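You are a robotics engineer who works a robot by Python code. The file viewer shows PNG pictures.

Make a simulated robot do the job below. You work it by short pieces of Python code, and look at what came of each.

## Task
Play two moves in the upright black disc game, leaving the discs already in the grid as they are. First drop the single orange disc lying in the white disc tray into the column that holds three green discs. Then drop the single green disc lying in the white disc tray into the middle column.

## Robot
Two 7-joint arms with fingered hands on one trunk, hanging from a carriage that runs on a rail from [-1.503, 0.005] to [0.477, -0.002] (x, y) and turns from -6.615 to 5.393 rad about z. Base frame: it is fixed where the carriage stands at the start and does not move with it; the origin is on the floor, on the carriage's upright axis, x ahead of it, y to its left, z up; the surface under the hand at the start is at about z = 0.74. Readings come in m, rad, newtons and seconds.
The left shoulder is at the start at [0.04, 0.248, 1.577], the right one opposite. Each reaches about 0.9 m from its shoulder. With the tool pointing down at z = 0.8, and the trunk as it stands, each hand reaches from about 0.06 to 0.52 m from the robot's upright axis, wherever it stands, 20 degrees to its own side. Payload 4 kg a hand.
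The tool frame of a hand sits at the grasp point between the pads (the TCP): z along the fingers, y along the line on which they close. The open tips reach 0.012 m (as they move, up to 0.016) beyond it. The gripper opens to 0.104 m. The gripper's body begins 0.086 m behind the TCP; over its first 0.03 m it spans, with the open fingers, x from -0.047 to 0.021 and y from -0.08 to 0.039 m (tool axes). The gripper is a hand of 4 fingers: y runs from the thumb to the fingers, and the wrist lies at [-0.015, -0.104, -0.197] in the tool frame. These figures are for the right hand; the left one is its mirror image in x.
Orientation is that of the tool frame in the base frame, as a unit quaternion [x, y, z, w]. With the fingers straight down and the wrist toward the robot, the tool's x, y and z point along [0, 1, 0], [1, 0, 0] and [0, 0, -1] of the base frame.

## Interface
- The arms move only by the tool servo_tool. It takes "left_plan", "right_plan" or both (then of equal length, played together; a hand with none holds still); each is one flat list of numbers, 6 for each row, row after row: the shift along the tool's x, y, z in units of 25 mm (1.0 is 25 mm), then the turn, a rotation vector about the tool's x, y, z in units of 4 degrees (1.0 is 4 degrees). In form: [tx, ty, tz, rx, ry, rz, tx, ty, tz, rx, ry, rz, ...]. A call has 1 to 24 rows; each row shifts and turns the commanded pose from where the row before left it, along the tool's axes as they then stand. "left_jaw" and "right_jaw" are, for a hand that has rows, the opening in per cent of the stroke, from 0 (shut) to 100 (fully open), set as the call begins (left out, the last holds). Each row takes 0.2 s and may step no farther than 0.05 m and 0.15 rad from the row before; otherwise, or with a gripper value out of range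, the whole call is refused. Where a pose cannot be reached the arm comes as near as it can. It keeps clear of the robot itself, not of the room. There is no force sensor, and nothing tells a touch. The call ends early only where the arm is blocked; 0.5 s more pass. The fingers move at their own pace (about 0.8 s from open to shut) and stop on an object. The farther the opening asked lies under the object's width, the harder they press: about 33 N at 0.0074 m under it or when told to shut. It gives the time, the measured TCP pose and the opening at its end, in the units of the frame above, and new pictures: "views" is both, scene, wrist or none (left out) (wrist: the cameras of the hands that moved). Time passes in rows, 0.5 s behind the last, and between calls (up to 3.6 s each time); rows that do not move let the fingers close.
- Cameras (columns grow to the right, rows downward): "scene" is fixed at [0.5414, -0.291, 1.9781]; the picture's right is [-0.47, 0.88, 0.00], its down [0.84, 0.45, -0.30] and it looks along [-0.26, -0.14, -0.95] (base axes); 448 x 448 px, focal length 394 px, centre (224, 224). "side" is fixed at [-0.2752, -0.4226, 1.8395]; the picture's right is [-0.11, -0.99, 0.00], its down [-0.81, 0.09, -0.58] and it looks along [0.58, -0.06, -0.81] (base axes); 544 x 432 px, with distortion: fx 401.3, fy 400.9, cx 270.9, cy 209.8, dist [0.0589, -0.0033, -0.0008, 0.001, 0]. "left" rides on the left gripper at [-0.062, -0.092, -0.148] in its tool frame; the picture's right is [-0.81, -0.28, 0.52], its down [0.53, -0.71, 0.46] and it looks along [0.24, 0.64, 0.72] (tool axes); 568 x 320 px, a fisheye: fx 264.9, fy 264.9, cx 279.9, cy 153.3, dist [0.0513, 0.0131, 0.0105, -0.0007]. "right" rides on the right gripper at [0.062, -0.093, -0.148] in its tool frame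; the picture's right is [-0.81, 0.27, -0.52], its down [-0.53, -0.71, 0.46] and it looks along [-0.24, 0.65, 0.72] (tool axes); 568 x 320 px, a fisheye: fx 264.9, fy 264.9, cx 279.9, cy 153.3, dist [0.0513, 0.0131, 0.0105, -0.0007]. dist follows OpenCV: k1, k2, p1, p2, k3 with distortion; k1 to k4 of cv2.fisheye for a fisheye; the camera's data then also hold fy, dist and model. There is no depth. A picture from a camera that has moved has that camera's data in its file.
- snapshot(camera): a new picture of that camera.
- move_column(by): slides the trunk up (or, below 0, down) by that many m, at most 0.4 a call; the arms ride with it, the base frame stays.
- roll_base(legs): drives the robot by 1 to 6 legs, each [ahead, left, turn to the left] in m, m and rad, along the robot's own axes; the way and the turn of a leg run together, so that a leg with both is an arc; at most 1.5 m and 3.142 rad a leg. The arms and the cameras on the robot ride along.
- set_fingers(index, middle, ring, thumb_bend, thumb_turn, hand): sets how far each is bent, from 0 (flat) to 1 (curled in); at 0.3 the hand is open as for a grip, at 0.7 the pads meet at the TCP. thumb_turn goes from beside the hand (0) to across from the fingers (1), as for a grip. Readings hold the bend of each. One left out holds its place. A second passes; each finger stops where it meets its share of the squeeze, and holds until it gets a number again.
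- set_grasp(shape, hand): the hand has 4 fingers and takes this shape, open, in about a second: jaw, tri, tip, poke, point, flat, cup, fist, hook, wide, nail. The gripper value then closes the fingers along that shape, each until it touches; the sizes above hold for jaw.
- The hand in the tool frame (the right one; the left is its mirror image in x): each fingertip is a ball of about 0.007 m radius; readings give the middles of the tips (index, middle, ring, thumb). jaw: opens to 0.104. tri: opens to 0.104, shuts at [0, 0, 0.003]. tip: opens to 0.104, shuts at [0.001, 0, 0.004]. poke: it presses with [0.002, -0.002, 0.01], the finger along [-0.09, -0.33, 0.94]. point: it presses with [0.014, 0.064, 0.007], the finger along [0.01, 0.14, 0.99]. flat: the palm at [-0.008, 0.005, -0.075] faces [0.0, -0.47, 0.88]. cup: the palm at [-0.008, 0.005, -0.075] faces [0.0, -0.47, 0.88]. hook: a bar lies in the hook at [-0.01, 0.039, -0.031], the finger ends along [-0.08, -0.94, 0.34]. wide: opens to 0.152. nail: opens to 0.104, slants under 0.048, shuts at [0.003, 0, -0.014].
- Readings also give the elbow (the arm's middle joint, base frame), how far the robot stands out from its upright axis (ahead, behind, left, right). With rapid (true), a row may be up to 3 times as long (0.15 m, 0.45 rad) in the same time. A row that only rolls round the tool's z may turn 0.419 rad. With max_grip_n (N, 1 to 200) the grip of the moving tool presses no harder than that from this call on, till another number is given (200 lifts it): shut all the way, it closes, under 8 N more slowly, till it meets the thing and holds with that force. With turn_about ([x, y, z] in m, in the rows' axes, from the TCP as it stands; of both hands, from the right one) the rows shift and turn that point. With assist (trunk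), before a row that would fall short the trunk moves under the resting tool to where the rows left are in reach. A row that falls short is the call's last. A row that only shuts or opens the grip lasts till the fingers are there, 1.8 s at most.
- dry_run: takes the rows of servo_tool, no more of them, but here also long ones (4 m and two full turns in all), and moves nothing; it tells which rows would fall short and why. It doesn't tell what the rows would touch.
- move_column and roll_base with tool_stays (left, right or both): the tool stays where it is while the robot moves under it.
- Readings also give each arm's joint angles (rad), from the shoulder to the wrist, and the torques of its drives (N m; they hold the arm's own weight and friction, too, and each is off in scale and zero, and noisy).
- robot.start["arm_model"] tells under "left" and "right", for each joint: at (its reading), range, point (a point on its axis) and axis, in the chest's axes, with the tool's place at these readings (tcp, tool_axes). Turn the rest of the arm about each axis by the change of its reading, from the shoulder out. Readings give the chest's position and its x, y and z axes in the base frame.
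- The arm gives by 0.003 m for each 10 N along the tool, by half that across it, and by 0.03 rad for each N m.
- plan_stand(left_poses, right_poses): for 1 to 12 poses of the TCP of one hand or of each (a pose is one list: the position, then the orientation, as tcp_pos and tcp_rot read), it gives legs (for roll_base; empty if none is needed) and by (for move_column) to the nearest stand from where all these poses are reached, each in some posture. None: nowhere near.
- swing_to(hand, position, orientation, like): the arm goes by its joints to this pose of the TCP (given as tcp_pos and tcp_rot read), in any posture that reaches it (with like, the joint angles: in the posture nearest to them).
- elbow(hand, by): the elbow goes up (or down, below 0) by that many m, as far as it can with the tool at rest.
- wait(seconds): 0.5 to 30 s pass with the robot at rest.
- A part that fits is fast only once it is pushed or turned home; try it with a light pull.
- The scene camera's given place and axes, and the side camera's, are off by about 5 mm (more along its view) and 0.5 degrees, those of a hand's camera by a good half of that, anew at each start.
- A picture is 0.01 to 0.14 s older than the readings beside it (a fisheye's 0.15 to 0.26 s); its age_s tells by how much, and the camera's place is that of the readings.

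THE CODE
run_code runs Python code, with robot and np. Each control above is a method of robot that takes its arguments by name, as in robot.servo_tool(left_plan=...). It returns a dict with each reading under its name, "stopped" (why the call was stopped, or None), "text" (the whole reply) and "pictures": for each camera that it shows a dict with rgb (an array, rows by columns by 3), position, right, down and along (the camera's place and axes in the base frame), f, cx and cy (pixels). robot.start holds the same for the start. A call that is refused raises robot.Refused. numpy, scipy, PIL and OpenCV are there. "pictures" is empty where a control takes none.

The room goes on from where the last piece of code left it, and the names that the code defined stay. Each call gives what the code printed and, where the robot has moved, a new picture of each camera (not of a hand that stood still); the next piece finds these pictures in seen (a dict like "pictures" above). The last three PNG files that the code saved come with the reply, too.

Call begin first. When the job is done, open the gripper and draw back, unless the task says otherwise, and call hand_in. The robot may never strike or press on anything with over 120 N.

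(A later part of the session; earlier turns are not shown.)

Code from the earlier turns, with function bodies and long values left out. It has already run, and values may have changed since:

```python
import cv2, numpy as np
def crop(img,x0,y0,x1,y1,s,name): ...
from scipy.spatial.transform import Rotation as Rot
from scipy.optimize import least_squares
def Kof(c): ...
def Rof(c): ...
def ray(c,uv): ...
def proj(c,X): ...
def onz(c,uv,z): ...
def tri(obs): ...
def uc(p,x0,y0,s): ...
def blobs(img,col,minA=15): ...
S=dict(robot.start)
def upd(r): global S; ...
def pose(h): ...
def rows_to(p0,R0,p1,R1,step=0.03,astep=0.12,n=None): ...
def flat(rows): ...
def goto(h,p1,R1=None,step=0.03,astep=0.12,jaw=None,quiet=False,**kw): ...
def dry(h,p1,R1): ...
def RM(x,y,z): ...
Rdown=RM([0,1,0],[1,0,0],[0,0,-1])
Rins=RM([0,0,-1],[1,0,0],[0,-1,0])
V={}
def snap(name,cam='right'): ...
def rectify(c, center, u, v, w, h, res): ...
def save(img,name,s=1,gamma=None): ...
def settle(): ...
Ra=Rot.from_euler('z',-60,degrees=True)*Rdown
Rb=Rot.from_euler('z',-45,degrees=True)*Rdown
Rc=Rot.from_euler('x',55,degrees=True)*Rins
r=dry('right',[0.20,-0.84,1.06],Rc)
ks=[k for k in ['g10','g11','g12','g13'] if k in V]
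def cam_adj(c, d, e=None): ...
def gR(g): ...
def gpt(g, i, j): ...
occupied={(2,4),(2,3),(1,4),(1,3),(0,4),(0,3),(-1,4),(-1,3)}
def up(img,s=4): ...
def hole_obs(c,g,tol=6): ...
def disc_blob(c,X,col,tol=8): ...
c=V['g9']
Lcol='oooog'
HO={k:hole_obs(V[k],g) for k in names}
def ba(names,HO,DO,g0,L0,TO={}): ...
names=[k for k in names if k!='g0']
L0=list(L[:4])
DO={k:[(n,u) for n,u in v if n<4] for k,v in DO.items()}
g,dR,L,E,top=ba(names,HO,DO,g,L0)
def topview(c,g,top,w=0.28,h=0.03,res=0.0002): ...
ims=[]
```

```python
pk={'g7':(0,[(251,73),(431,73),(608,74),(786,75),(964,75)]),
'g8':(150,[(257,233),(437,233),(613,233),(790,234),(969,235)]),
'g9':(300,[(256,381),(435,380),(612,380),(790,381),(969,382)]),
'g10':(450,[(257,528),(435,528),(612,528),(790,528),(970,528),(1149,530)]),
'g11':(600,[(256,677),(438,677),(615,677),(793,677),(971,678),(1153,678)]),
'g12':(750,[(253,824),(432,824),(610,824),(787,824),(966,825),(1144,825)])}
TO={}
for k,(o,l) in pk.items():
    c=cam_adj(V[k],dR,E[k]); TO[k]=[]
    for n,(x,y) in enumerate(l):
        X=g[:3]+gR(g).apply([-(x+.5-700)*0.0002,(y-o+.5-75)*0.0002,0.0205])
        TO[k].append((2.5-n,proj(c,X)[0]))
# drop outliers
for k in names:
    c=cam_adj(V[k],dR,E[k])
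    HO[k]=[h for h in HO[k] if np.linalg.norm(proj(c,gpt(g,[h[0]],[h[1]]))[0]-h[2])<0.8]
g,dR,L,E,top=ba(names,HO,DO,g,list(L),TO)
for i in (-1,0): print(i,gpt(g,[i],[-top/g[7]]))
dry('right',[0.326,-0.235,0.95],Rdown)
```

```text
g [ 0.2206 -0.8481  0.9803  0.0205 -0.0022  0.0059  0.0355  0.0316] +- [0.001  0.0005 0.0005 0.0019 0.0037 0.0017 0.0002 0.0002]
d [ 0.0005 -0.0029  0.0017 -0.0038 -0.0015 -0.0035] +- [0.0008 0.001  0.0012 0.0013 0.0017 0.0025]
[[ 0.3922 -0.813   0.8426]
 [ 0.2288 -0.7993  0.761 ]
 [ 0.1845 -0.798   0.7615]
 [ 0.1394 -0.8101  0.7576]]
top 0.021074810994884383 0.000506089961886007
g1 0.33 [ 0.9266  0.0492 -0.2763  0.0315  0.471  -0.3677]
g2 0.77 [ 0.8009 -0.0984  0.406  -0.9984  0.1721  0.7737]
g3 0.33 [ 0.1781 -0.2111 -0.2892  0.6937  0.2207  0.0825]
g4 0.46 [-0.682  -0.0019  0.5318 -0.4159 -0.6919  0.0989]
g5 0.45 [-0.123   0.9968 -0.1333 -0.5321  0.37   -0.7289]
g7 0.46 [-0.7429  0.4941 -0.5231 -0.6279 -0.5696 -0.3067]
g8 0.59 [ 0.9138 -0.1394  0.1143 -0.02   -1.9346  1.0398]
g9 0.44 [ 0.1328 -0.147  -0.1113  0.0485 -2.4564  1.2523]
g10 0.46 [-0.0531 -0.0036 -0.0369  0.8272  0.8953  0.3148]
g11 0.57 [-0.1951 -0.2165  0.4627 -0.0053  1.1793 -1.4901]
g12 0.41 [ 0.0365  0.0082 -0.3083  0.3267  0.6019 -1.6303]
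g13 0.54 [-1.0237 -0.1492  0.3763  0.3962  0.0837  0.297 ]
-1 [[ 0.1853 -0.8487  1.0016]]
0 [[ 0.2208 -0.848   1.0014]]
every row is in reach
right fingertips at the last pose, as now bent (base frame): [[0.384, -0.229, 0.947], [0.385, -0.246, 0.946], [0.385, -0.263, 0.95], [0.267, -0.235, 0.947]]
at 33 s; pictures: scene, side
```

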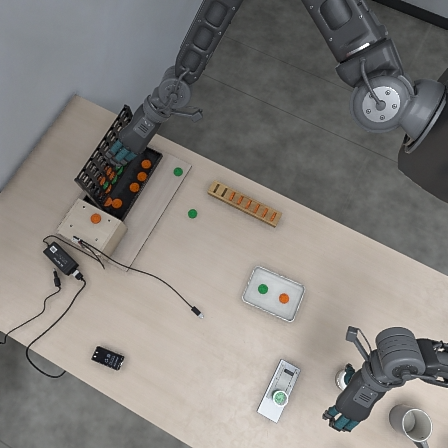

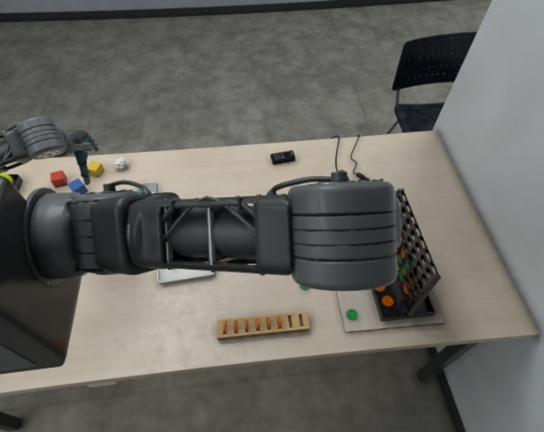

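```python
goto('right',[0.28,-0.58,1.05],Rdown)
goto('right',[0.326,-0.28,0.88],Rdown); settle(); snap('t0')
def hold(h,jaw,n=3,**kw):
    return upd(robot.servo_tool(**{h+'_plan':[0.]*6*n,h+'_jaw':jaw},**kw))
ims=[]
for sh in ['tip','nail','tri']:
    upd(robot.set_grasp(shape=sh,hand='right'))
    for j in [60,45,40,30]:
        hold('right',j); print(sh,j,S['right_finger_gap'],S['right_bend'],S['right_fingertips'])
    ims.append(snap('tmp')['rgb'][60:300,150:450])
save(np.hstack(ims),'a.png',1.8,0.7)
print(S['text'])
```

```text
right at [ 0.2793 -0.5787  1.0492] err [-0.0007  0.0013 -0.0008] rot err deg [-0.08 -0.08  0.  ] gap 0.1036
right at [ 0.3271 -0.2813  0.8819] err [ 0.0011 -0.0013  0.0019] rot err deg [ 0.16  0.   -0.08] gap 0.1036
tip 60 0.062 [0.45, 0.93, 0.95, 0.48, 1.0] [[0.0004, 0.0379, 0.004], [-0.0092, -0.0023, -0.0467], [-0.0251, -0.0081, -0.056], [-0.0003, -0.0391, 0.003]]
tip 45 0.0441 [0.52, 0.93, 0.95, 0.53, 1.0] [[0.0001, 0.0301, 0.0037], [-0.0089, -0.0044, -0.0468], [-0.0248, -0.0071, -0.0547], [-0.0002, -0.0308, 0.0028]]
tip 40 0.0397 [0.53, 0.93, 0.95, 0.54, 1.0] [[0.0007, 0.0277, 0.0038], [-0.0089, -0.0044, -0.0468], [-0.0248, -0.0071, -0.0547], [0.0001, -0.0291, 0.0028]]
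tip 30 0.0303 [0.58, 0.93, 0.95, 0.58, 1.0] [[0.0003, 0.0234, 0.0038], [-0.0089, -0.0044, -0.0468], [-0.0248, -0.0071, -0.0547], [0.0003, -0.0223, 0.0029]]
nail 60 0.0619 [0.49, 0.93, 0.95, 0.38, 1.0] [[0.0002, 0.0375, -0.0031], [-0.0089, -0.0035, -0.047], [-0.0248, -0.0071, -0.0547], [0.0002, -0.0392, -0.0039]]
nail 45 0.0461 [0.6, 0.93, 0.95, 0.39, 1.0] [[0.0015, 0.0312, -0.0129], [-0.0089, -0.0039, -0.0463], [-0.0248, -0.0071, -0.0547], [0.0, -0.0303, -0.0139]]
nail 40 0.0408 [0.64, 0.93, 0.95, 0.42, 1.0] [[0.001, 0.0287, -0.0134], [-0.0089, -0.0039, -0.0463], [-0.0248, -0.0071, -0.0547], [0.001, -0.0282, -0.0148]]
nail 30 0.031 [0.7, 0.93, 0.95, 0.5, 1.0] [[0.0016, 0.0218, -0.014], [-0.0089, -0.0039, -0.0463], [-0.0255, -0.007, -0.0562], [0.002, -0.024, -0.0158]]
tri 60 0.0618 [0.46, 0.45, 0.95, 0.47, 1.0] [[0.0086, 0.0393, 0.004], [-0.0095, 0.0383, 0.0037], [-0.025, -0.0067, -0.0555], [0.0002, -0.0379, 0.0026]]
tri 45 0.0454 [0.52, 0.52, 0.95, 0.52, 1.0] [[0.0088, 0.0299, 0.0037], [-0.0083, 0.0297, 0.0041], [-0.025, -0.0067, -0.0555], [-0.0003, -0.03, 0.0035]]
tri 40 0.0422 [0.55, 0.54, 0.95, 0.53, 1.0] [[0.0085, 0.0268, 0.0037], [-0.009, 0.0287, 0.0033], [-0.025, -0.0067, -0.0555], [0.0003, -0.0274, 0.0035]]
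tri 30 0.0304 [0.58, 0.59, 0.95, 0.58, 1.0] [[0.0092, 0.0223, 0.0041], [-0.0092, 0.022, 0.0036], [-0.025, -0.0067, -0.0555], [-0.0004, -0.0231, 0.0033]]
t: 55.8
left_tcp_pos: [0.5051, -0.0246, 1.0217]
left_tcp_rot: [0.707, 0.707, 0.0, 0.0]
left_finger_gap: 0.1036
left_shape: jaw
left_bend: [0.3, 0.3, 0.3, 0.3, 0.97]
left_fingertips: [[-0.0057, 0.0574, 0.0029], [0.0111, 0.0589, 0.0039], [0.0282, 0.0605, -0.0007], [0.0003, -0.0594, 0.0018]]
left_joint angles: [0.852, 0.309, -1.25, 1.791, 0.291, -1.56, 1.248]
left_joint torques: [15.94, -3.41, 7.97, 5.52, -0.53, 0.47, 0.0]
left_elbow: [0.2878, 0.3184, 1.1758]
right_tcp_pos: [0.3267, -0.2805, 0.8817]
right_tcp_rot: [0.707, 0.707, 0.001, -0.002]
right_finger_gap: 0.0304
right_shape: tri
right_bend: [0.58, 0.59, 0.95, 0.58, 1.0]
right_fingertips: [[0.0092, 0.0223, 0.0041], [-0.0092, 0.022, 0.0036], [-0.025, -0.0067, -0.0555], [-0.0004, -0.0231, 0.0033]]
right_joint angles: [0.353, 1.319, -1.358, 2.238, -0.108, -0.908, 1.588]
right_joint torques: [8.62, 10.61, 4.11, 4.57, -0.43, 0.01, 0.11]
right_elbow: [0.0816, -0.5557, 1.2736]
right joints allow a turn about the tool's z of: [1.92, -0.698]
trunk travel left (down, up): [-0.499, 0.264]
robot x, y, heading: [0.003, -0.0012, -0.003]
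stands out: [0.582, 0.094, 0.385, 0.627]
chest position: [-0.0006, -0.0011, 1.3754]
chest axes: [[1.0, 0.0, 0.0], [0.0, 1.0, 0.0], [0.0, 0.0, 1.0]]
at 56 s; pictures: scene, right, side, a.png
```

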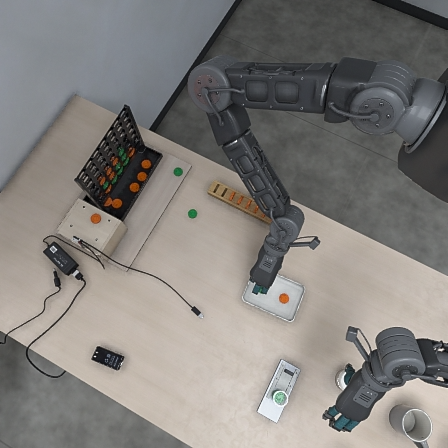

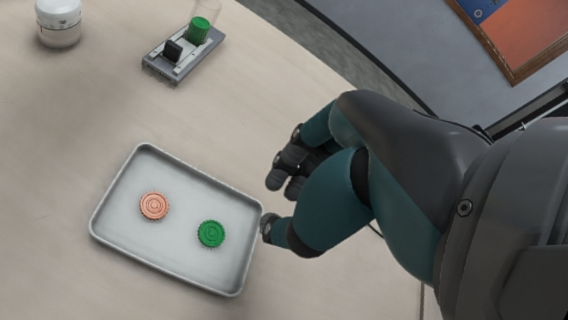

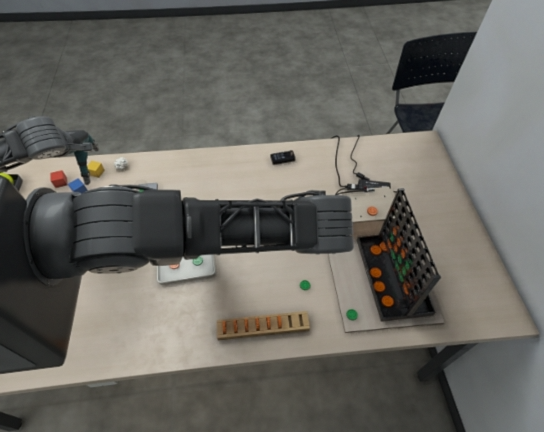

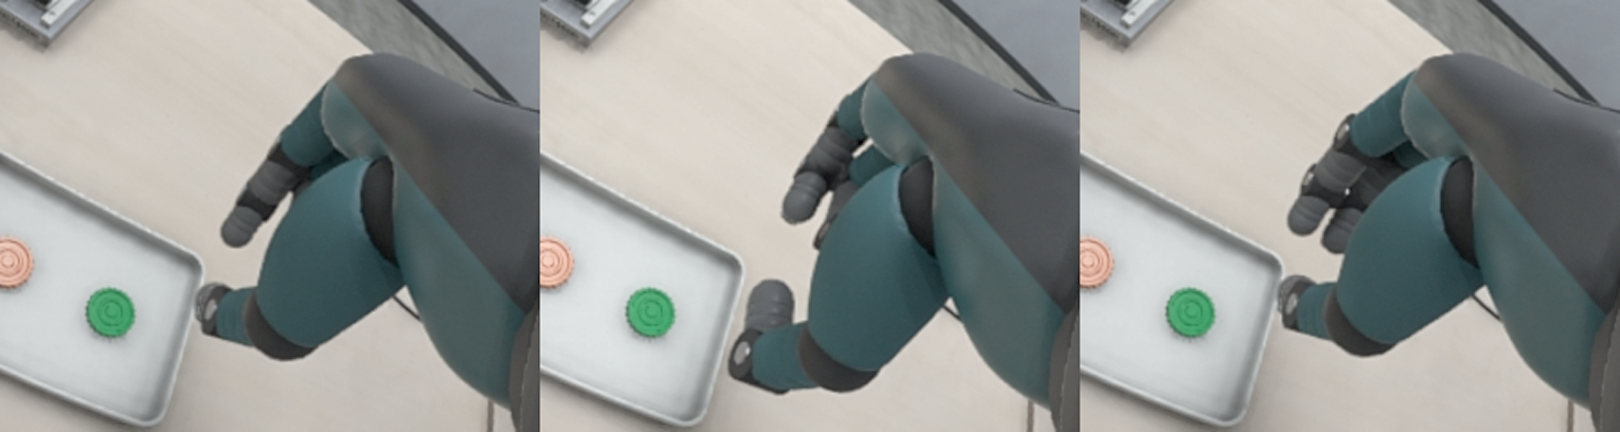

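```python
upd(robot.set_grasp(shape='tip',hand='right')); hold('right',46)
goto('right',[0.326,-0.27,0.80],Rdown); settle(); snap('t1')
goto('right',[0.27,-0.29,0.80],Rot.from_euler('y',-20,degrees=True)*Rdown); settle(); snap('t2')
goto('right',[0.36,-0.30,0.80],Rot.from_euler('y',15,degrees=True)*Rdown); settle(); snap('t3')
goto('right',[0.326,-0.20,0.80],Rdown); settle(); snap('t4')
ims=[V[k]['rgb'][:,:380] for k in ['t1','t2','t3','t4']]
save(np.vstack([np.hstack(ims[:2]),np.hstack(ims[2:])]),'a.png',2)
print(S['text'])
```

```text
right at [ 0.3264 -0.2699  0.7981] err [ 0.0004  0.0001 -0.0019] rot err deg [-0.24 -0.08  0.  ] gap 0.0481
right at [ 0.2691 -0.2887  0.8003] err [-0.0009  0.0013  0.0003] rot err deg [ 0.25  0.05 -0.04] gap 0.0481
right at [ 0.3589 -0.299   0.7995] err [-0.0011  0.001  -0.0005] rot err deg [-0.02  0.44 -0.16] gap 0.0482
right at [ 0.3269 -0.2006  0.8002] err [ 0.0009 -0.0006  0.0002] rot err deg [ 0.   -0.32  0.32] gap 0.0482
t: 65.4
left_tcp_pos: [0.505, -0.0246, 1.0216]
left_tcp_rot: [0.707, 0.707, 0.0, 0.0]
left_finger_gap: 0.1036
left_shape: jaw
left_bend: [0.3, 0.3, 0.3, 0.3, 0.97]
left_fingertips: [[-0.0057, 0.0574, 0.0029], [0.0111, 0.0589, 0.0039], [0.0282, 0.0605, -0.0007], [0.0003, -0.0594, 0.0018]]
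left_joint angles: [0.85, 0.309, -1.251, 1.789, 0.29, -1.559, 1.248]
left_joint torques: [15.94, -3.2, 7.7, 5.46, -0.65, 0.43, -0.04]
left_elbow: [0.2837, 0.3183, 1.1738]
right_tcp_pos: [0.3268, -0.2007, 0.8]
right_tcp_rot: [0.705, 0.709, 0.002, 0.0]
right_finger_gap: 0.0482
right_shape: tip
right_bend: [0.51, 0.93, 0.95, 0.52, 1.0]
right_fingertips: [[-0.0003, 0.0312, 0.0032], [-0.009, -0.0041, -0.0468], [-0.025, -0.0067, -0.0555], [-0.0004, -0.032, 0.0039]]
right_joint angles: [0.316, 0.965, -1.419, 1.981, -0.244, -1.002, 1.613]
right_joint torques: [10.05, 8.02, 3.6, 5.51, -0.47, 0.07, 0.13]
right_elbow: [0.1101, -0.4977, 1.1804]
trunk travel left (down, up): [-0.499, 0.264]
robot x, y, heading: [0.003, -0.0012, -0.003]
stands out: [0.582, 0.094, 0.385, 0.569]
chest position: [-0.0007, -0.0009, 1.3763]
chest axes: [[1.0, 0.0, 0.0], [0.0, 1.0, 0.0], [0.0, 0.0, 1.0]]
at 65 s; pictures: scene, right, side, a.png
```

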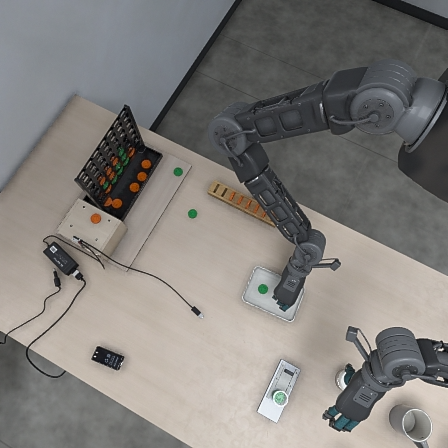

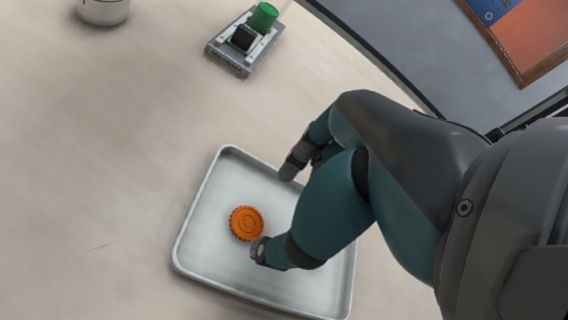

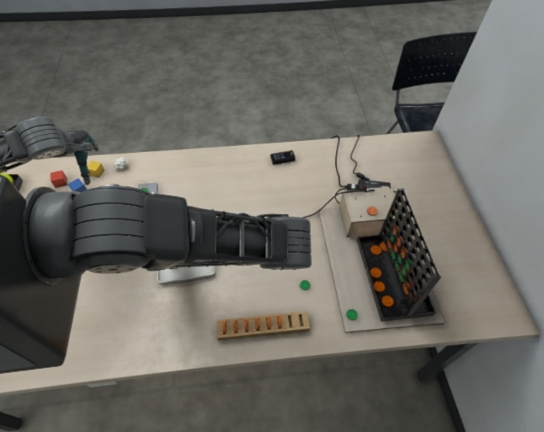

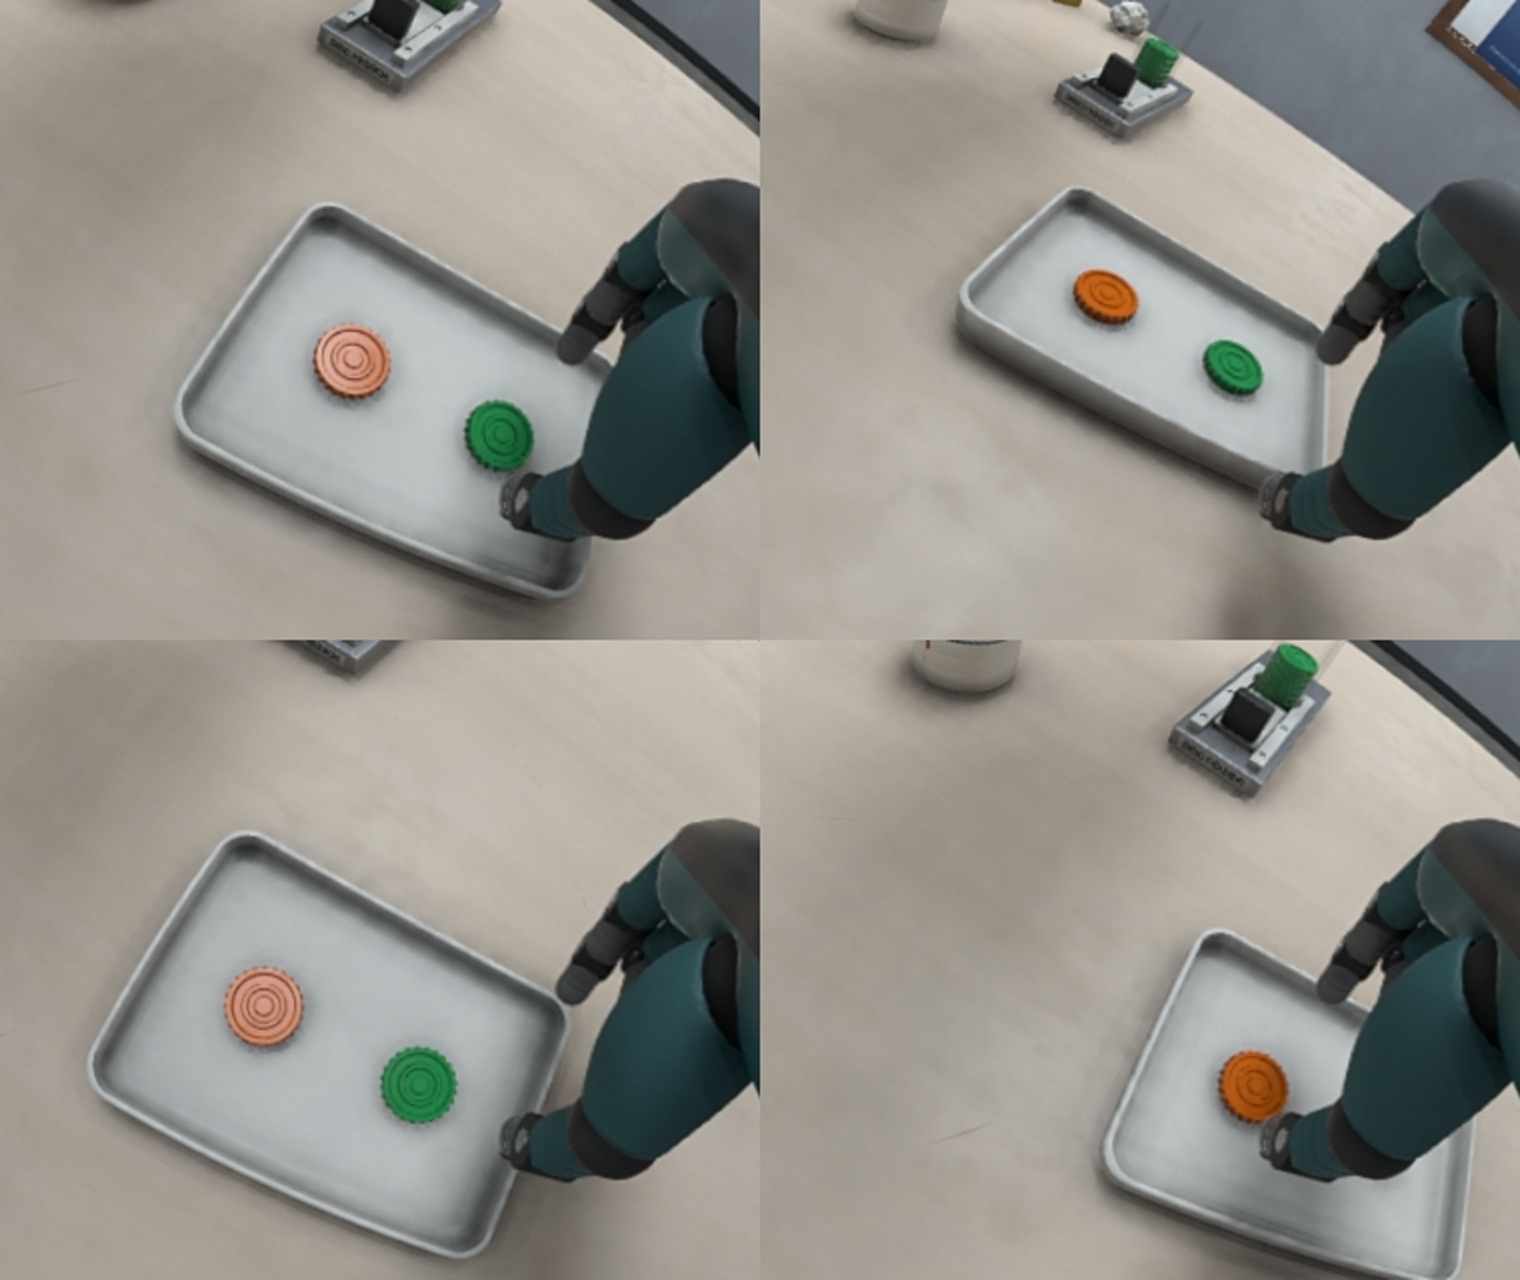

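```python
def contour(c,q,col,s=6,frac=0.5):
    I=c['rgb'].astype(np.float32)
    sco=(I[...,0]-I[...,2])/(I.sum(2)+30) if col=='o' else (I[...,1]-I[...,0])/(I.sum(2)+30)
    x0,y0=max(0,int(q[0])-40),max(0,int(q[1])-40)
    U=up(sco[y0:y0+80,x0:x0+80],s); qi=(int((q[1]-y0)*s),int((q[0]-x0)*s))
    v=np.median(U[qi[0]-30:qi[0]+30,qi[1]-30:qi[1]+30])
    n,l,st,ce=cv2.connectedComponentsWithStats((U>frac*v).astype(np.uint8)); k=l[qi]
    cnt=max(cv2.findContours((l==k).astype(np.uint8),cv2.RETR_EXTERNAL,cv2.CHAIN_APPROX_NONE)[0],key=len)[:,0]
    return (cnt[::4]+.5)/s-.5+[x0,y0]
def cyl_pts(C,n,r,t,N=72):
    n=np.array(n,float);n/=np.linalg.norm(n); a=np.cross(n,[1,0,0] if abs(n[0])<.9 else [0,1,0]); a/=np.linalg.norm(a); b=np.cross(n,a)
    th=np.linspace(0,2*np.pi,N,endpoint=False); ring=r*(np.cos(th)[:,None]*a+np.sin(th)[:,None]*b)
    return np.vstack([C+ring+n*t/2,C+ring-n*t/2])
DIRS=np.c_[np.cos(np.linspace(0,2*np.pi,180,endpoint=False)),np.sin(np.linspace(0,2*np.pi,180,endpoint=False))]
def sil_res(c,pts,C,n,r,t):
    h=(proj(c,cyl_pts(C,n,r,t))@DIRS.T).max(0)
    return (pts@DIRS.T-h).max(1)
def draw_cyl(c,C,n,r,t,s=8,half=45,extra=None,gamma=0.8):
    q=proj(c,C)[0]; x0,y0=int(q[0])-half,int(q[1])-half
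    pad=cv2.copyMakeBorder(c['rgb'],100,100,100,100,cv2.BORDER_CONSTANT)
    im=up(pad[y0+100:y0+100+2*half,x0+100:x0+100+2*half],s); im=(255*(im/255.)**gamma).astype(np.uint8)
    u=(proj(c,cyl_pts(C,n,r,t))-[x0,y0]+.5)*s-.5
    for i,p in enumerate(u): cv2.circle(im,(int(p[0]),int(p[1])),1,(0,255,255) if i<72 else (255,0,255),-1)
    if extra is not None:
        for p in (proj(c,extra)-[x0,y0]+.5)*s-.5: cv2.circle(im,(int(p[0]),int(p[1])),2,(255,255,0),-1)
    return im
ks=['t0','t1','t2','t3']
D0={'o':np.array([0.323,-0.2027,0.75]),'g':np.array([0.328,-0.2724,0.75])}
CT={(k,col):contour(cam_adj(V[k],dR),proj(cam_adj(V[k],dR),D0[col])[0],col) for k in ks for col in 'og'}
def res(x):
    r=[]
    for i,k in enumerate(ks):
        e=x[7+6*i:13+6*i]; c=cam_adj(V[k],dR,e)
        for j,col in enumerate('og'):
            r.append(sil_res(c,CT[k,col],np.r_[x[2*j:2*j+2],x[4]],[0,0,1],x[5],x[6])/2.0)
        r+= [e[:3]/0.0005,e[3:]/0.0015]
    return np.concatenate(r)
s=least_squares(res,np.r_[D0['o'][:2],D0['g'][:2],0.75,0.0158,0.007,np.zeros(24)],x_scale=0.001)
x=s.x; print(x[:7],np.sqrt(np.diag(np.linalg.inv(s.jac.T@s.jac)))[:7]); print(x[7:].reshape(-1,6)*1000)
DO_={'o':np.r_[x[0:2],x[4]],'g':np.r_[x[2:4],x[4]]}; rad,thk=x[5],x[6]
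save(np.vstack([np.hstack([draw_cyl(cam_adj(V[k],dR,x[7+6*i:13+6*i]),DO_[col],[0,0,1],rad,thk,half=26) for i,k in enumerate(ks)]) for col in 'og']),'a.png')
```

```text
[ 0.3283 -0.2022  0.3336 -0.2717  0.7473  0.0152  0.0022] [0.0005 0.0003 0.0006 0.0004 0.001  0.0001 0.0005]
[[-0.3008 -0.6322 -0.0544  1.4577 -0.6713  0.8128]
 [-0.2462  0.3697  0.1093 -0.8319 -0.2308 -0.1849]
 [-0.0242 -0.2382 -0.0432  0.4945 -0.1013  0.1608]
 [ 0.539   0.503   0.0788 -0.8784  1.2191 -0.8698]]
at 65 s; pictures: a.png
```

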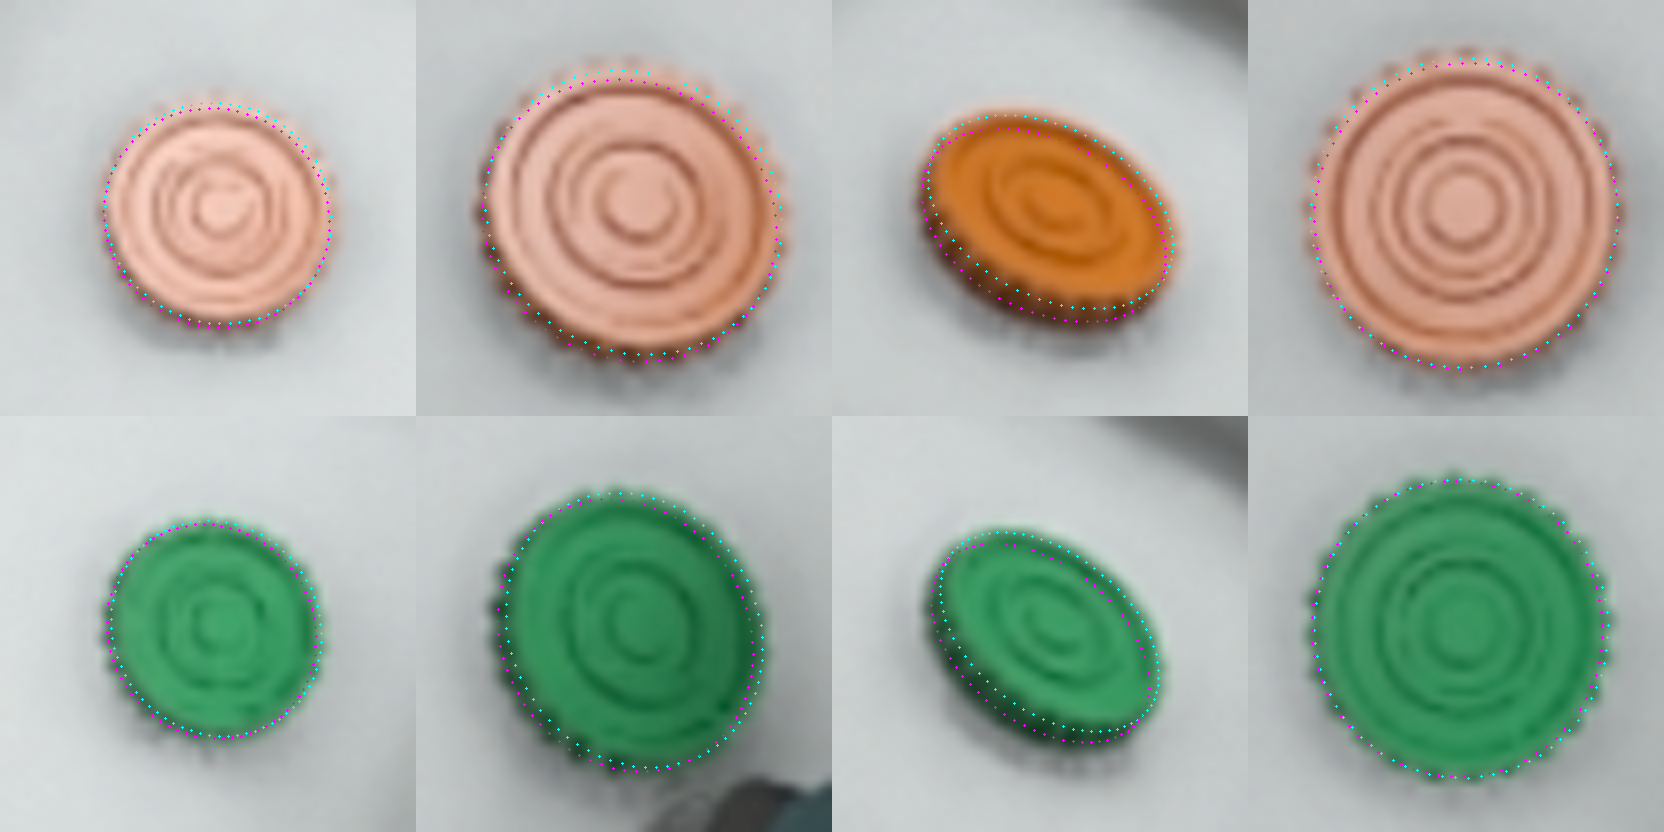

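```python
def contour2(c,q,col,s=6):
    I=c['rgb'].astype(np.float32)
    x0,y0=max(0,int(q[0])-40),max(0,int(q[1])-40)
    ch=I[...,2] if col=='o' else I[...,0]
    U=up(ch[y0:y0+80,x0:x0+80],s); qi=(int((q[1]-y0)*s),int((q[0]-x0)*s))
    n,l,st,ce=cv2.connectedComponentsWithStats((U<105).astype(np.uint8)); k=l[qi]
    cnt=max(cv2.findContours((l==k).astype(np.uint8),cv2.RETR_EXTERNAL,cv2.CHAIN_APPROX_NONE)[0],key=len)[:,0]
    return (cnt[::4]+.5)/s-.5+[x0,y0]
ims=[]
for t in (0.005,0.0065):
    row=[]
    for i,k in [(1,'t1'),(2,'t2')]:
        for col in 'og':
            row.append(draw_cyl(cam_adj(V[k],dR,x[7+6*i:13+6*i]),DO_[col]-[0,0,0.0002],[0,0,1],0.0157,t,half=26))
    ims.append(np.hstack(row))
save(np.vstack(ims),'a.png')
a=V['g4']['rgb'][0:100,0:100]; b=V['g1']['rgb'][50:150,20:120]; c_=V['g2']['rgb'][30:130,40:140]
save(np.hstack([a,b,V['g4']['rgb'][0:100,110:210]]),'b.png',6,0.7)
```

```text
at 65 s; pictures: a.png, b.png
```

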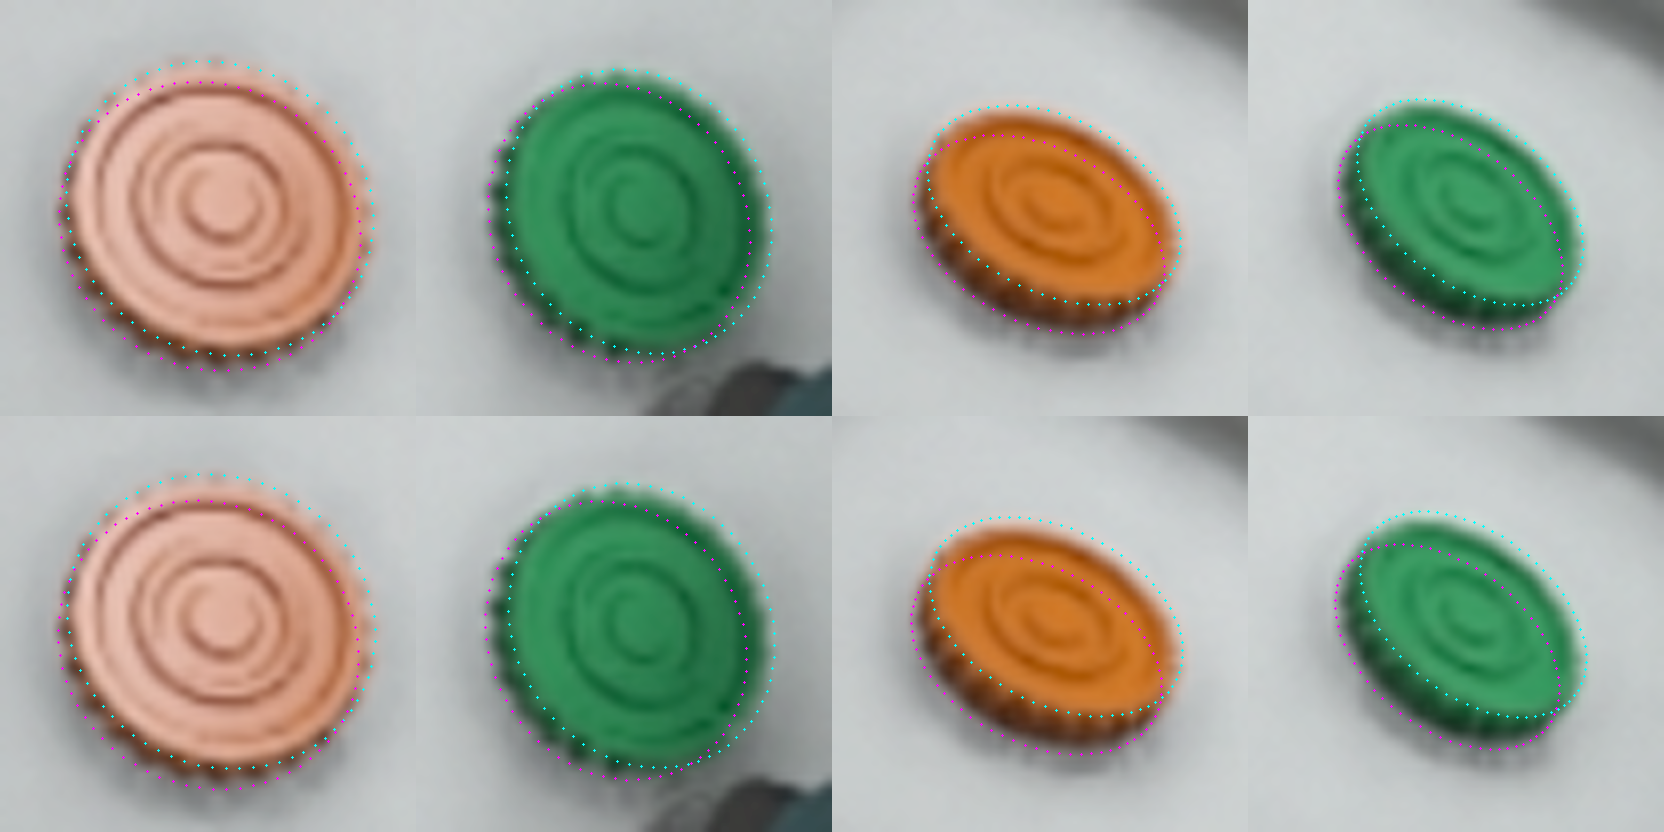

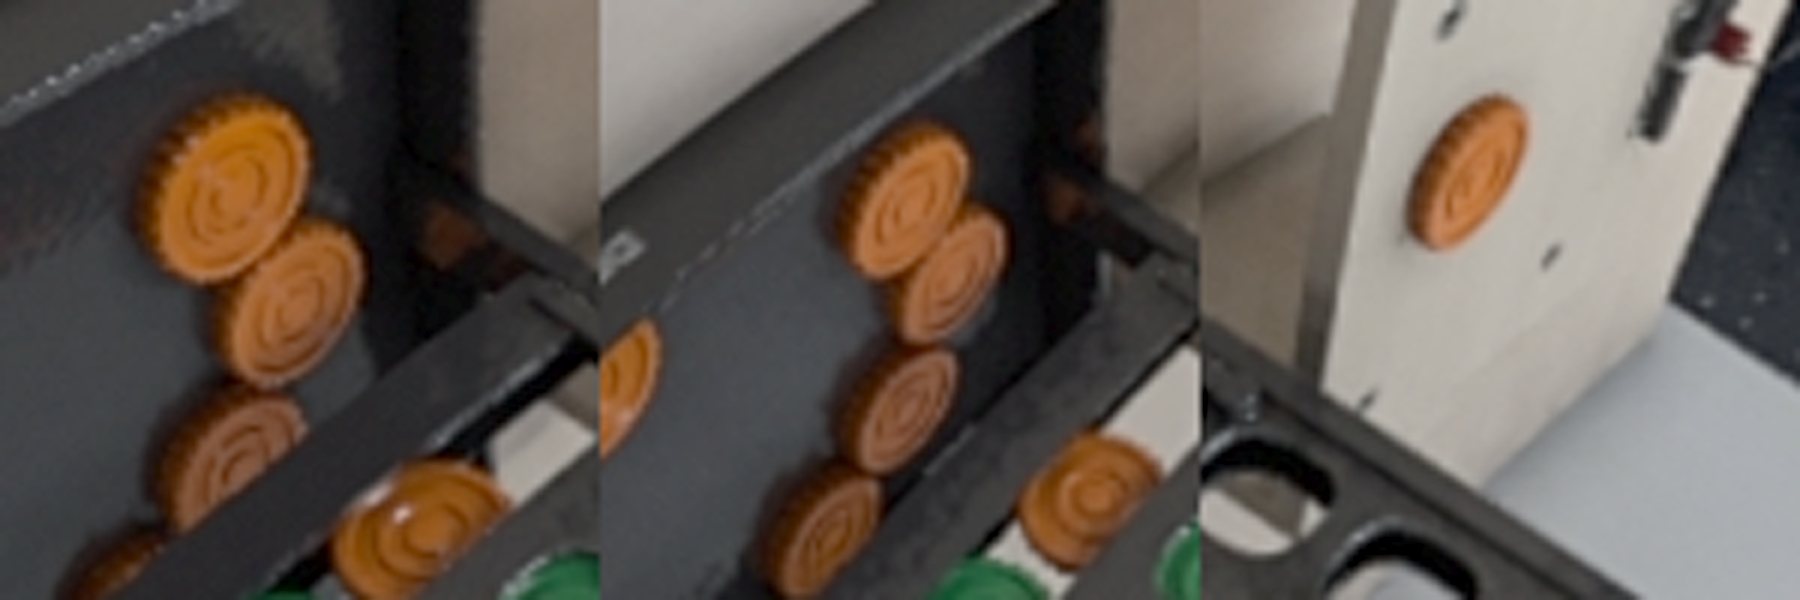

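```python
rad,thk=0.0158,0.0055
def rel(h,dp=(0,0,0),drot=(0,0,0),n=1,extra=1,jaw=None,**kw):
    p0,R0=pose(h); rows=rows_to(p0,R0,p0+np.array(dp),Rot.from_rotvec(np.radians(drot))*R0,n=n)+[np.zeros(6)]*extra
    a={h+'_plan':flat(rows)}
    if jaw is not None: a[h+'_jaw']=jaw
    r=upd(robot.servo_tool(**a,**kw)); p,R=pose(h)
    print('at',p,'moved',(p-p0)*1000,'gap',S[h+'_finger_gap'],'tips',S[h+'_fingertips'][0],S[h+'_fingertips'][3],'tq',S[h+'_joint torques'])
    return r
def tips_w(h='right'):
    p,R=pose(h); return p+R.apply(np.array(S[h+'_fingertips'])[[0,3]])
goto('right',[DO_['o'][0],DO_['o'][1],0.770],Rdown,step=0.01); settle(); c=snap('p0')
a=draw_cyl(cam_adj(c,dR),DO_['o'],[0,0,1],rad,thk,extra=tips_w())
goto('right',[DO_['o'][0],DO_['o'][1],0.759],Rdown,step=0.004); settle(); c=snap('p1')
b=draw_cyl(cam_adj(c,dR),DO_['o'],[0,0,1],rad,thk,extra=tips_w())
print(pose('right')[0],tips_w(),S['right_joint torques'])
save(np.hstack([a,b]),'a.png')
```

```text
right at [ 0.3282 -0.2015  0.7712] err [-0.0001  0.0007  0.0012] rot err deg [-0.08 -0.08 -0.16] gap 0.0482
right at [ 0.3294 -0.2031  0.7589] err [ 0.0011 -0.0009 -0.0001] rot err deg [-0.08 -0.08  0.16] gap 0.0482
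[ 0.3294 -0.2031  0.759 ] [[ 0.3606 -0.2032  0.7558]
 [ 0.2974 -0.2037  0.7551]] [9.85, 7.36, 3.62, 4.91, -0.49, -0.01, 0.16]
at 69 s; pictures: scene, right, side, a.png
```

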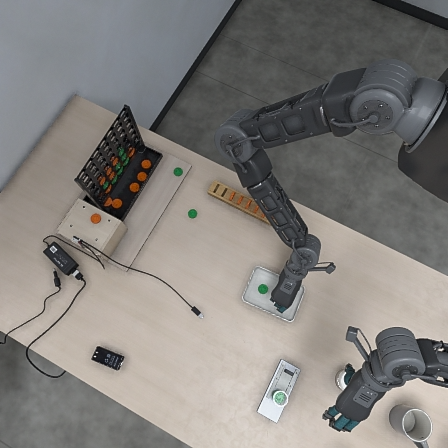

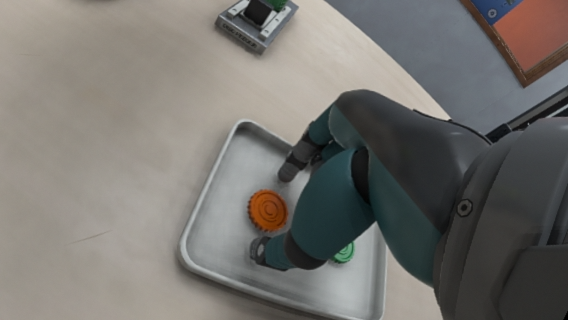

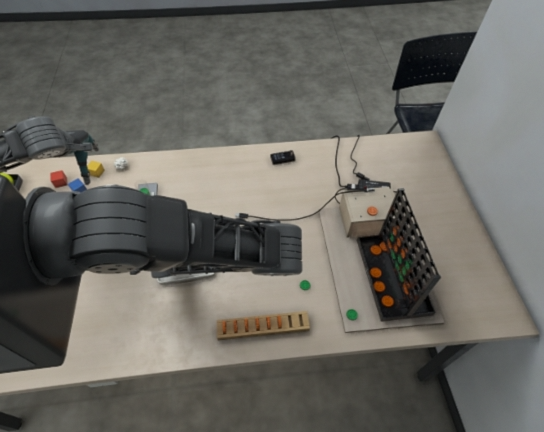

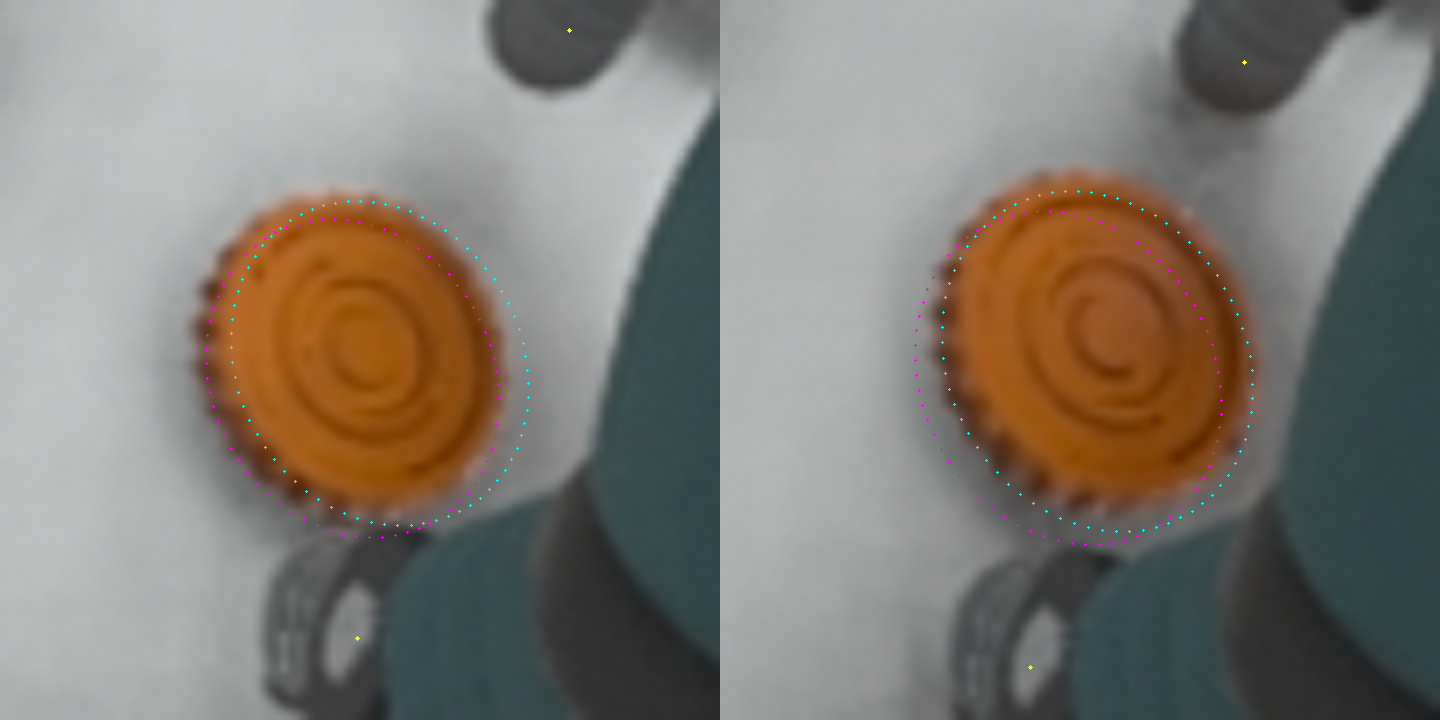

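```python
c0=V['p1']; p_,R_=c0['tcp']
# camera in tool frame (averaged over all views)
Ts=[(v['tcp'][1].inv().apply(v['position']-v['tcp'][0]),(v['tcp'][1].inv()*Rot.from_matrix(Rof(v))).as_quat()) for k,v in V.items() if k!='tmp']
print(np.mean([t[0] for t in Ts],0),np.std([t[0] for t in Ts],0))
Rct=Rot.from_quat([t[1] for t in Ts]).mean(); pct=np.mean([t[0] for t in Ts],0)
def toolcam(c,d=None):
    o={k:c[k] for k in ('f','cx','cy','fy','dist','model','rgb')}
    M=Rct.as_matrix(); o['position']=pct.copy(); o['right'],o['down'],o['along']=M[:,0],M[:,1],M[:,2]
    return cam_adj(o,dR if d is None else d)
def cent(c,col,q=(268,208)):
    pts=contour(c,q,col); m=cv2.moments(pts.astype(np.float32)); return np.array([m['m10'],m['m01']])/m['m00'],m['m00']
def tipc(c):
    G=cv2.cvtColor(c['rgb'],cv2.COLOR_RGB2GRAY).astype(float)[168:190,272:300]
    w=np.clip((120-G)/40,0,1); ys,xs=np.mgrid[168:190,272:300]; return round(w.sum(),1),round((w*xs).sum()/w.sum(),2),round((w*ys).sum()/w.sum(),2)
print(cent(c0,'o'),tipc(c0))
for i in range(3):
    rel('right',(0,0,-0.0015)); c=snap('p%d'%(i+2)); print(cent(c,'o'),tipc(c))
save(c['rgb'][150:280,210:340],'a.png',7,0.8)
```

```text
[ 0.062  -0.0923 -0.1484] [0.0007 0.0009 0.0006]
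(array([267.5522, 210.3763]), 1242.3610988194123) (np.float64(371.2), np.float64(284.84), np.float64(177.3))
at [ 0.329  -0.2043  0.7574] moved [-0.4 -1.2 -1.6] gap 0.0482 tips [-0.0003, 0.0312, 0.0032] [-0.0004, -0.032, 0.0039] tq [9.21, 6.45, 3.62, 5.07, -0.5, 0.05, 0.19]
(array([267.5322, 209.865 ]), 1250.1943889191607) (np.float64(343.0), np.float64(285.19), np.float64(176.75))
at [ 0.3293 -0.2033  0.7566] moved [ 0.3  1.  -0.8] gap 0.0481 tips [-0.0003, 0.0312, 0.0032] [-0.0004, -0.032, 0.0039] tq [8.86, 6.34, 3.46, 4.7, -0.53, 0.08, 0.15]
(array([267.8974, 209.6381]), 1254.8610543143004) (np.float64(355.1), np.float64(285.12), np.float64(177.0))
at [ 0.3293 -0.2034  0.7565] moved [ 0.  -0.1 -0.1] gap 0.0453 tips [-0.0003, 0.0302, 0.003] [-0.0011, -0.0316, 0.0035] tq [7.14, 7.64, 2.85, 3.67, 0.03, -0.21, 0.12]
(array([268.5113, 209.8507]), 1252.2083422343712) (np.float64(360.0), np.float64(285.59), np.float64(177.11))
at 71 s; pictures: scene, right, side, a.png
```

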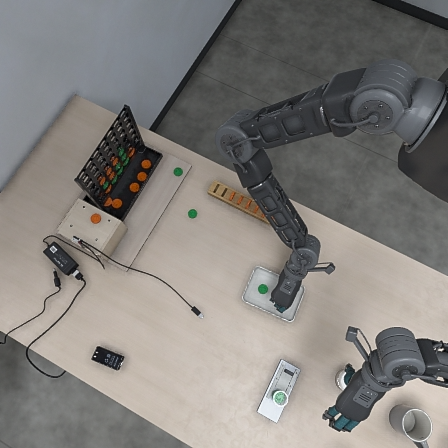

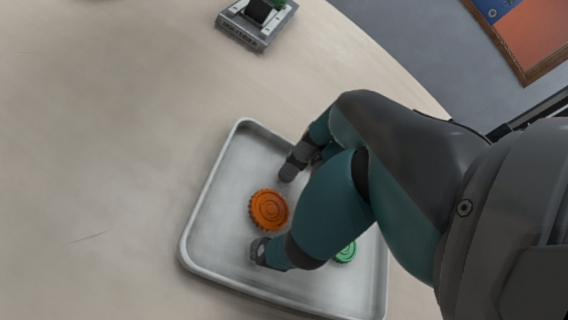

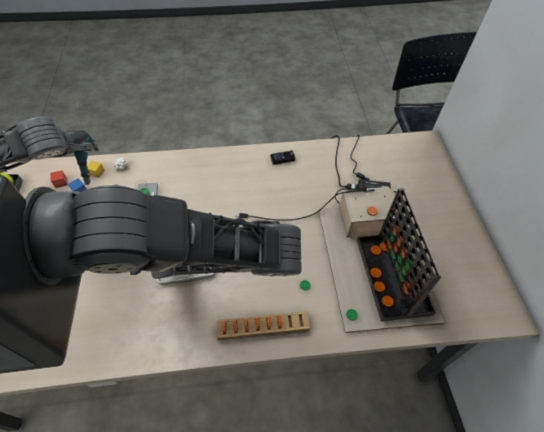

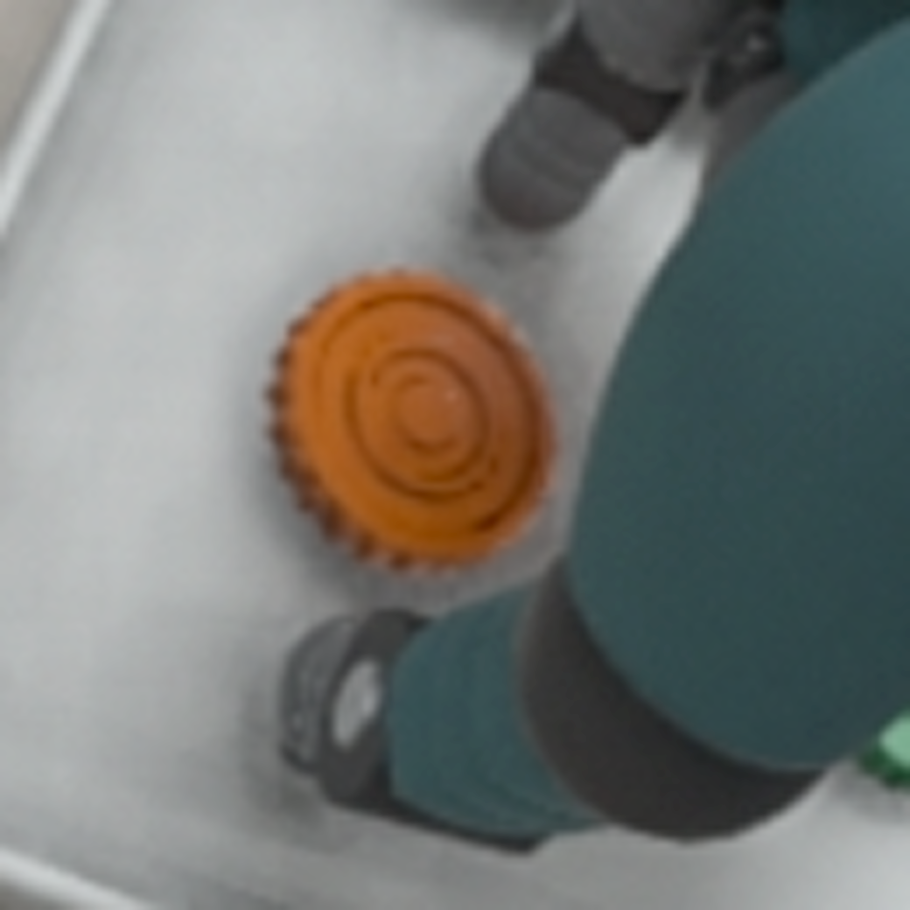

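```python
rel('right',(0,0,0.0015)); c=snap('p5'); print(cent(c,'o'),tipc(c))
tc=toolcam(c)
pts=contour(c,(268,208),'o')
for zc in (0.0065,0.0078,0.009):
    s=least_squares(lambda x: sil_res(tc,pts,np.r_[x[:2],zc],[0,0,1],x[2],0.004),[0,0,0.0155],x_scale=0.001); print(zc,s.x,np.sqrt(np.mean(s.fun**2)))
print('ring centre',onz(tc,(270.7,208.4),0.005))
print('index pred',proj(tc,np.array(S['right_fingertips'])[[0,3]]),'nominal',proj(toolcam(c,np.zeros(6)),np.array(S['right_fingertips'])[[0,3]]))
def draw_balls(c,tips,im_s=8,x0=235,y0=155,w=80,h=120,r=0.007):
    im=up(c['rgb'][y0:y0+h,x0:x0+w],im_s); im=(255*(im/255.)**0.7).astype(np.uint8)
    for T in tips:
        n=T-c['position']
        for p in (proj(c,cyl_pts(T,n,r,0,40))-[x0,y0]+.5)*im_s-.5: cv2.circle(im,(int(p[0]),int(p[1])),1,(255,255,0),-1)
    return im
T=np.array(S['right_fingertips'])[[0,3]]
save(np.hstack([draw_balls(tc,T),draw_balls(toolcam(c,np.zeros(6)),T)]),'a.png')
```

```text
at [ 0.3298 -0.203   0.7555] moved [ 0.5  0.4 -1. ] gap 0.0464 tips [-0.0007, 0.032, 0.0042] [0.0004, -0.0319, 0.0019] tq [8.45, 7.22, 3.18, 4.15, 0.03, -0.13, 0.09]
(array([268.6618, 210.837 ]), 1256.9305881928885) (np.float64(381.2), np.float64(285.77), np.float64(177.51))
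0.0065 [ 0.0026 -0.0022  0.0146] 0.35556252407437
0.0078 [ 0.002  -0.0014  0.0148] 0.3525239258398194
0.009 [ 0.0016 -0.0008  0.0149] 0.3497933960362193
ring centre [ 0.0026 -0.001   0.005 ]
index pred [[287.4366 174.4953]
 [261.4746 248.7285]] nominal [[287.7248 171.5805]
 [262.3456 244.6592]]
at 71 s; pictures: scene, side, a.png
```

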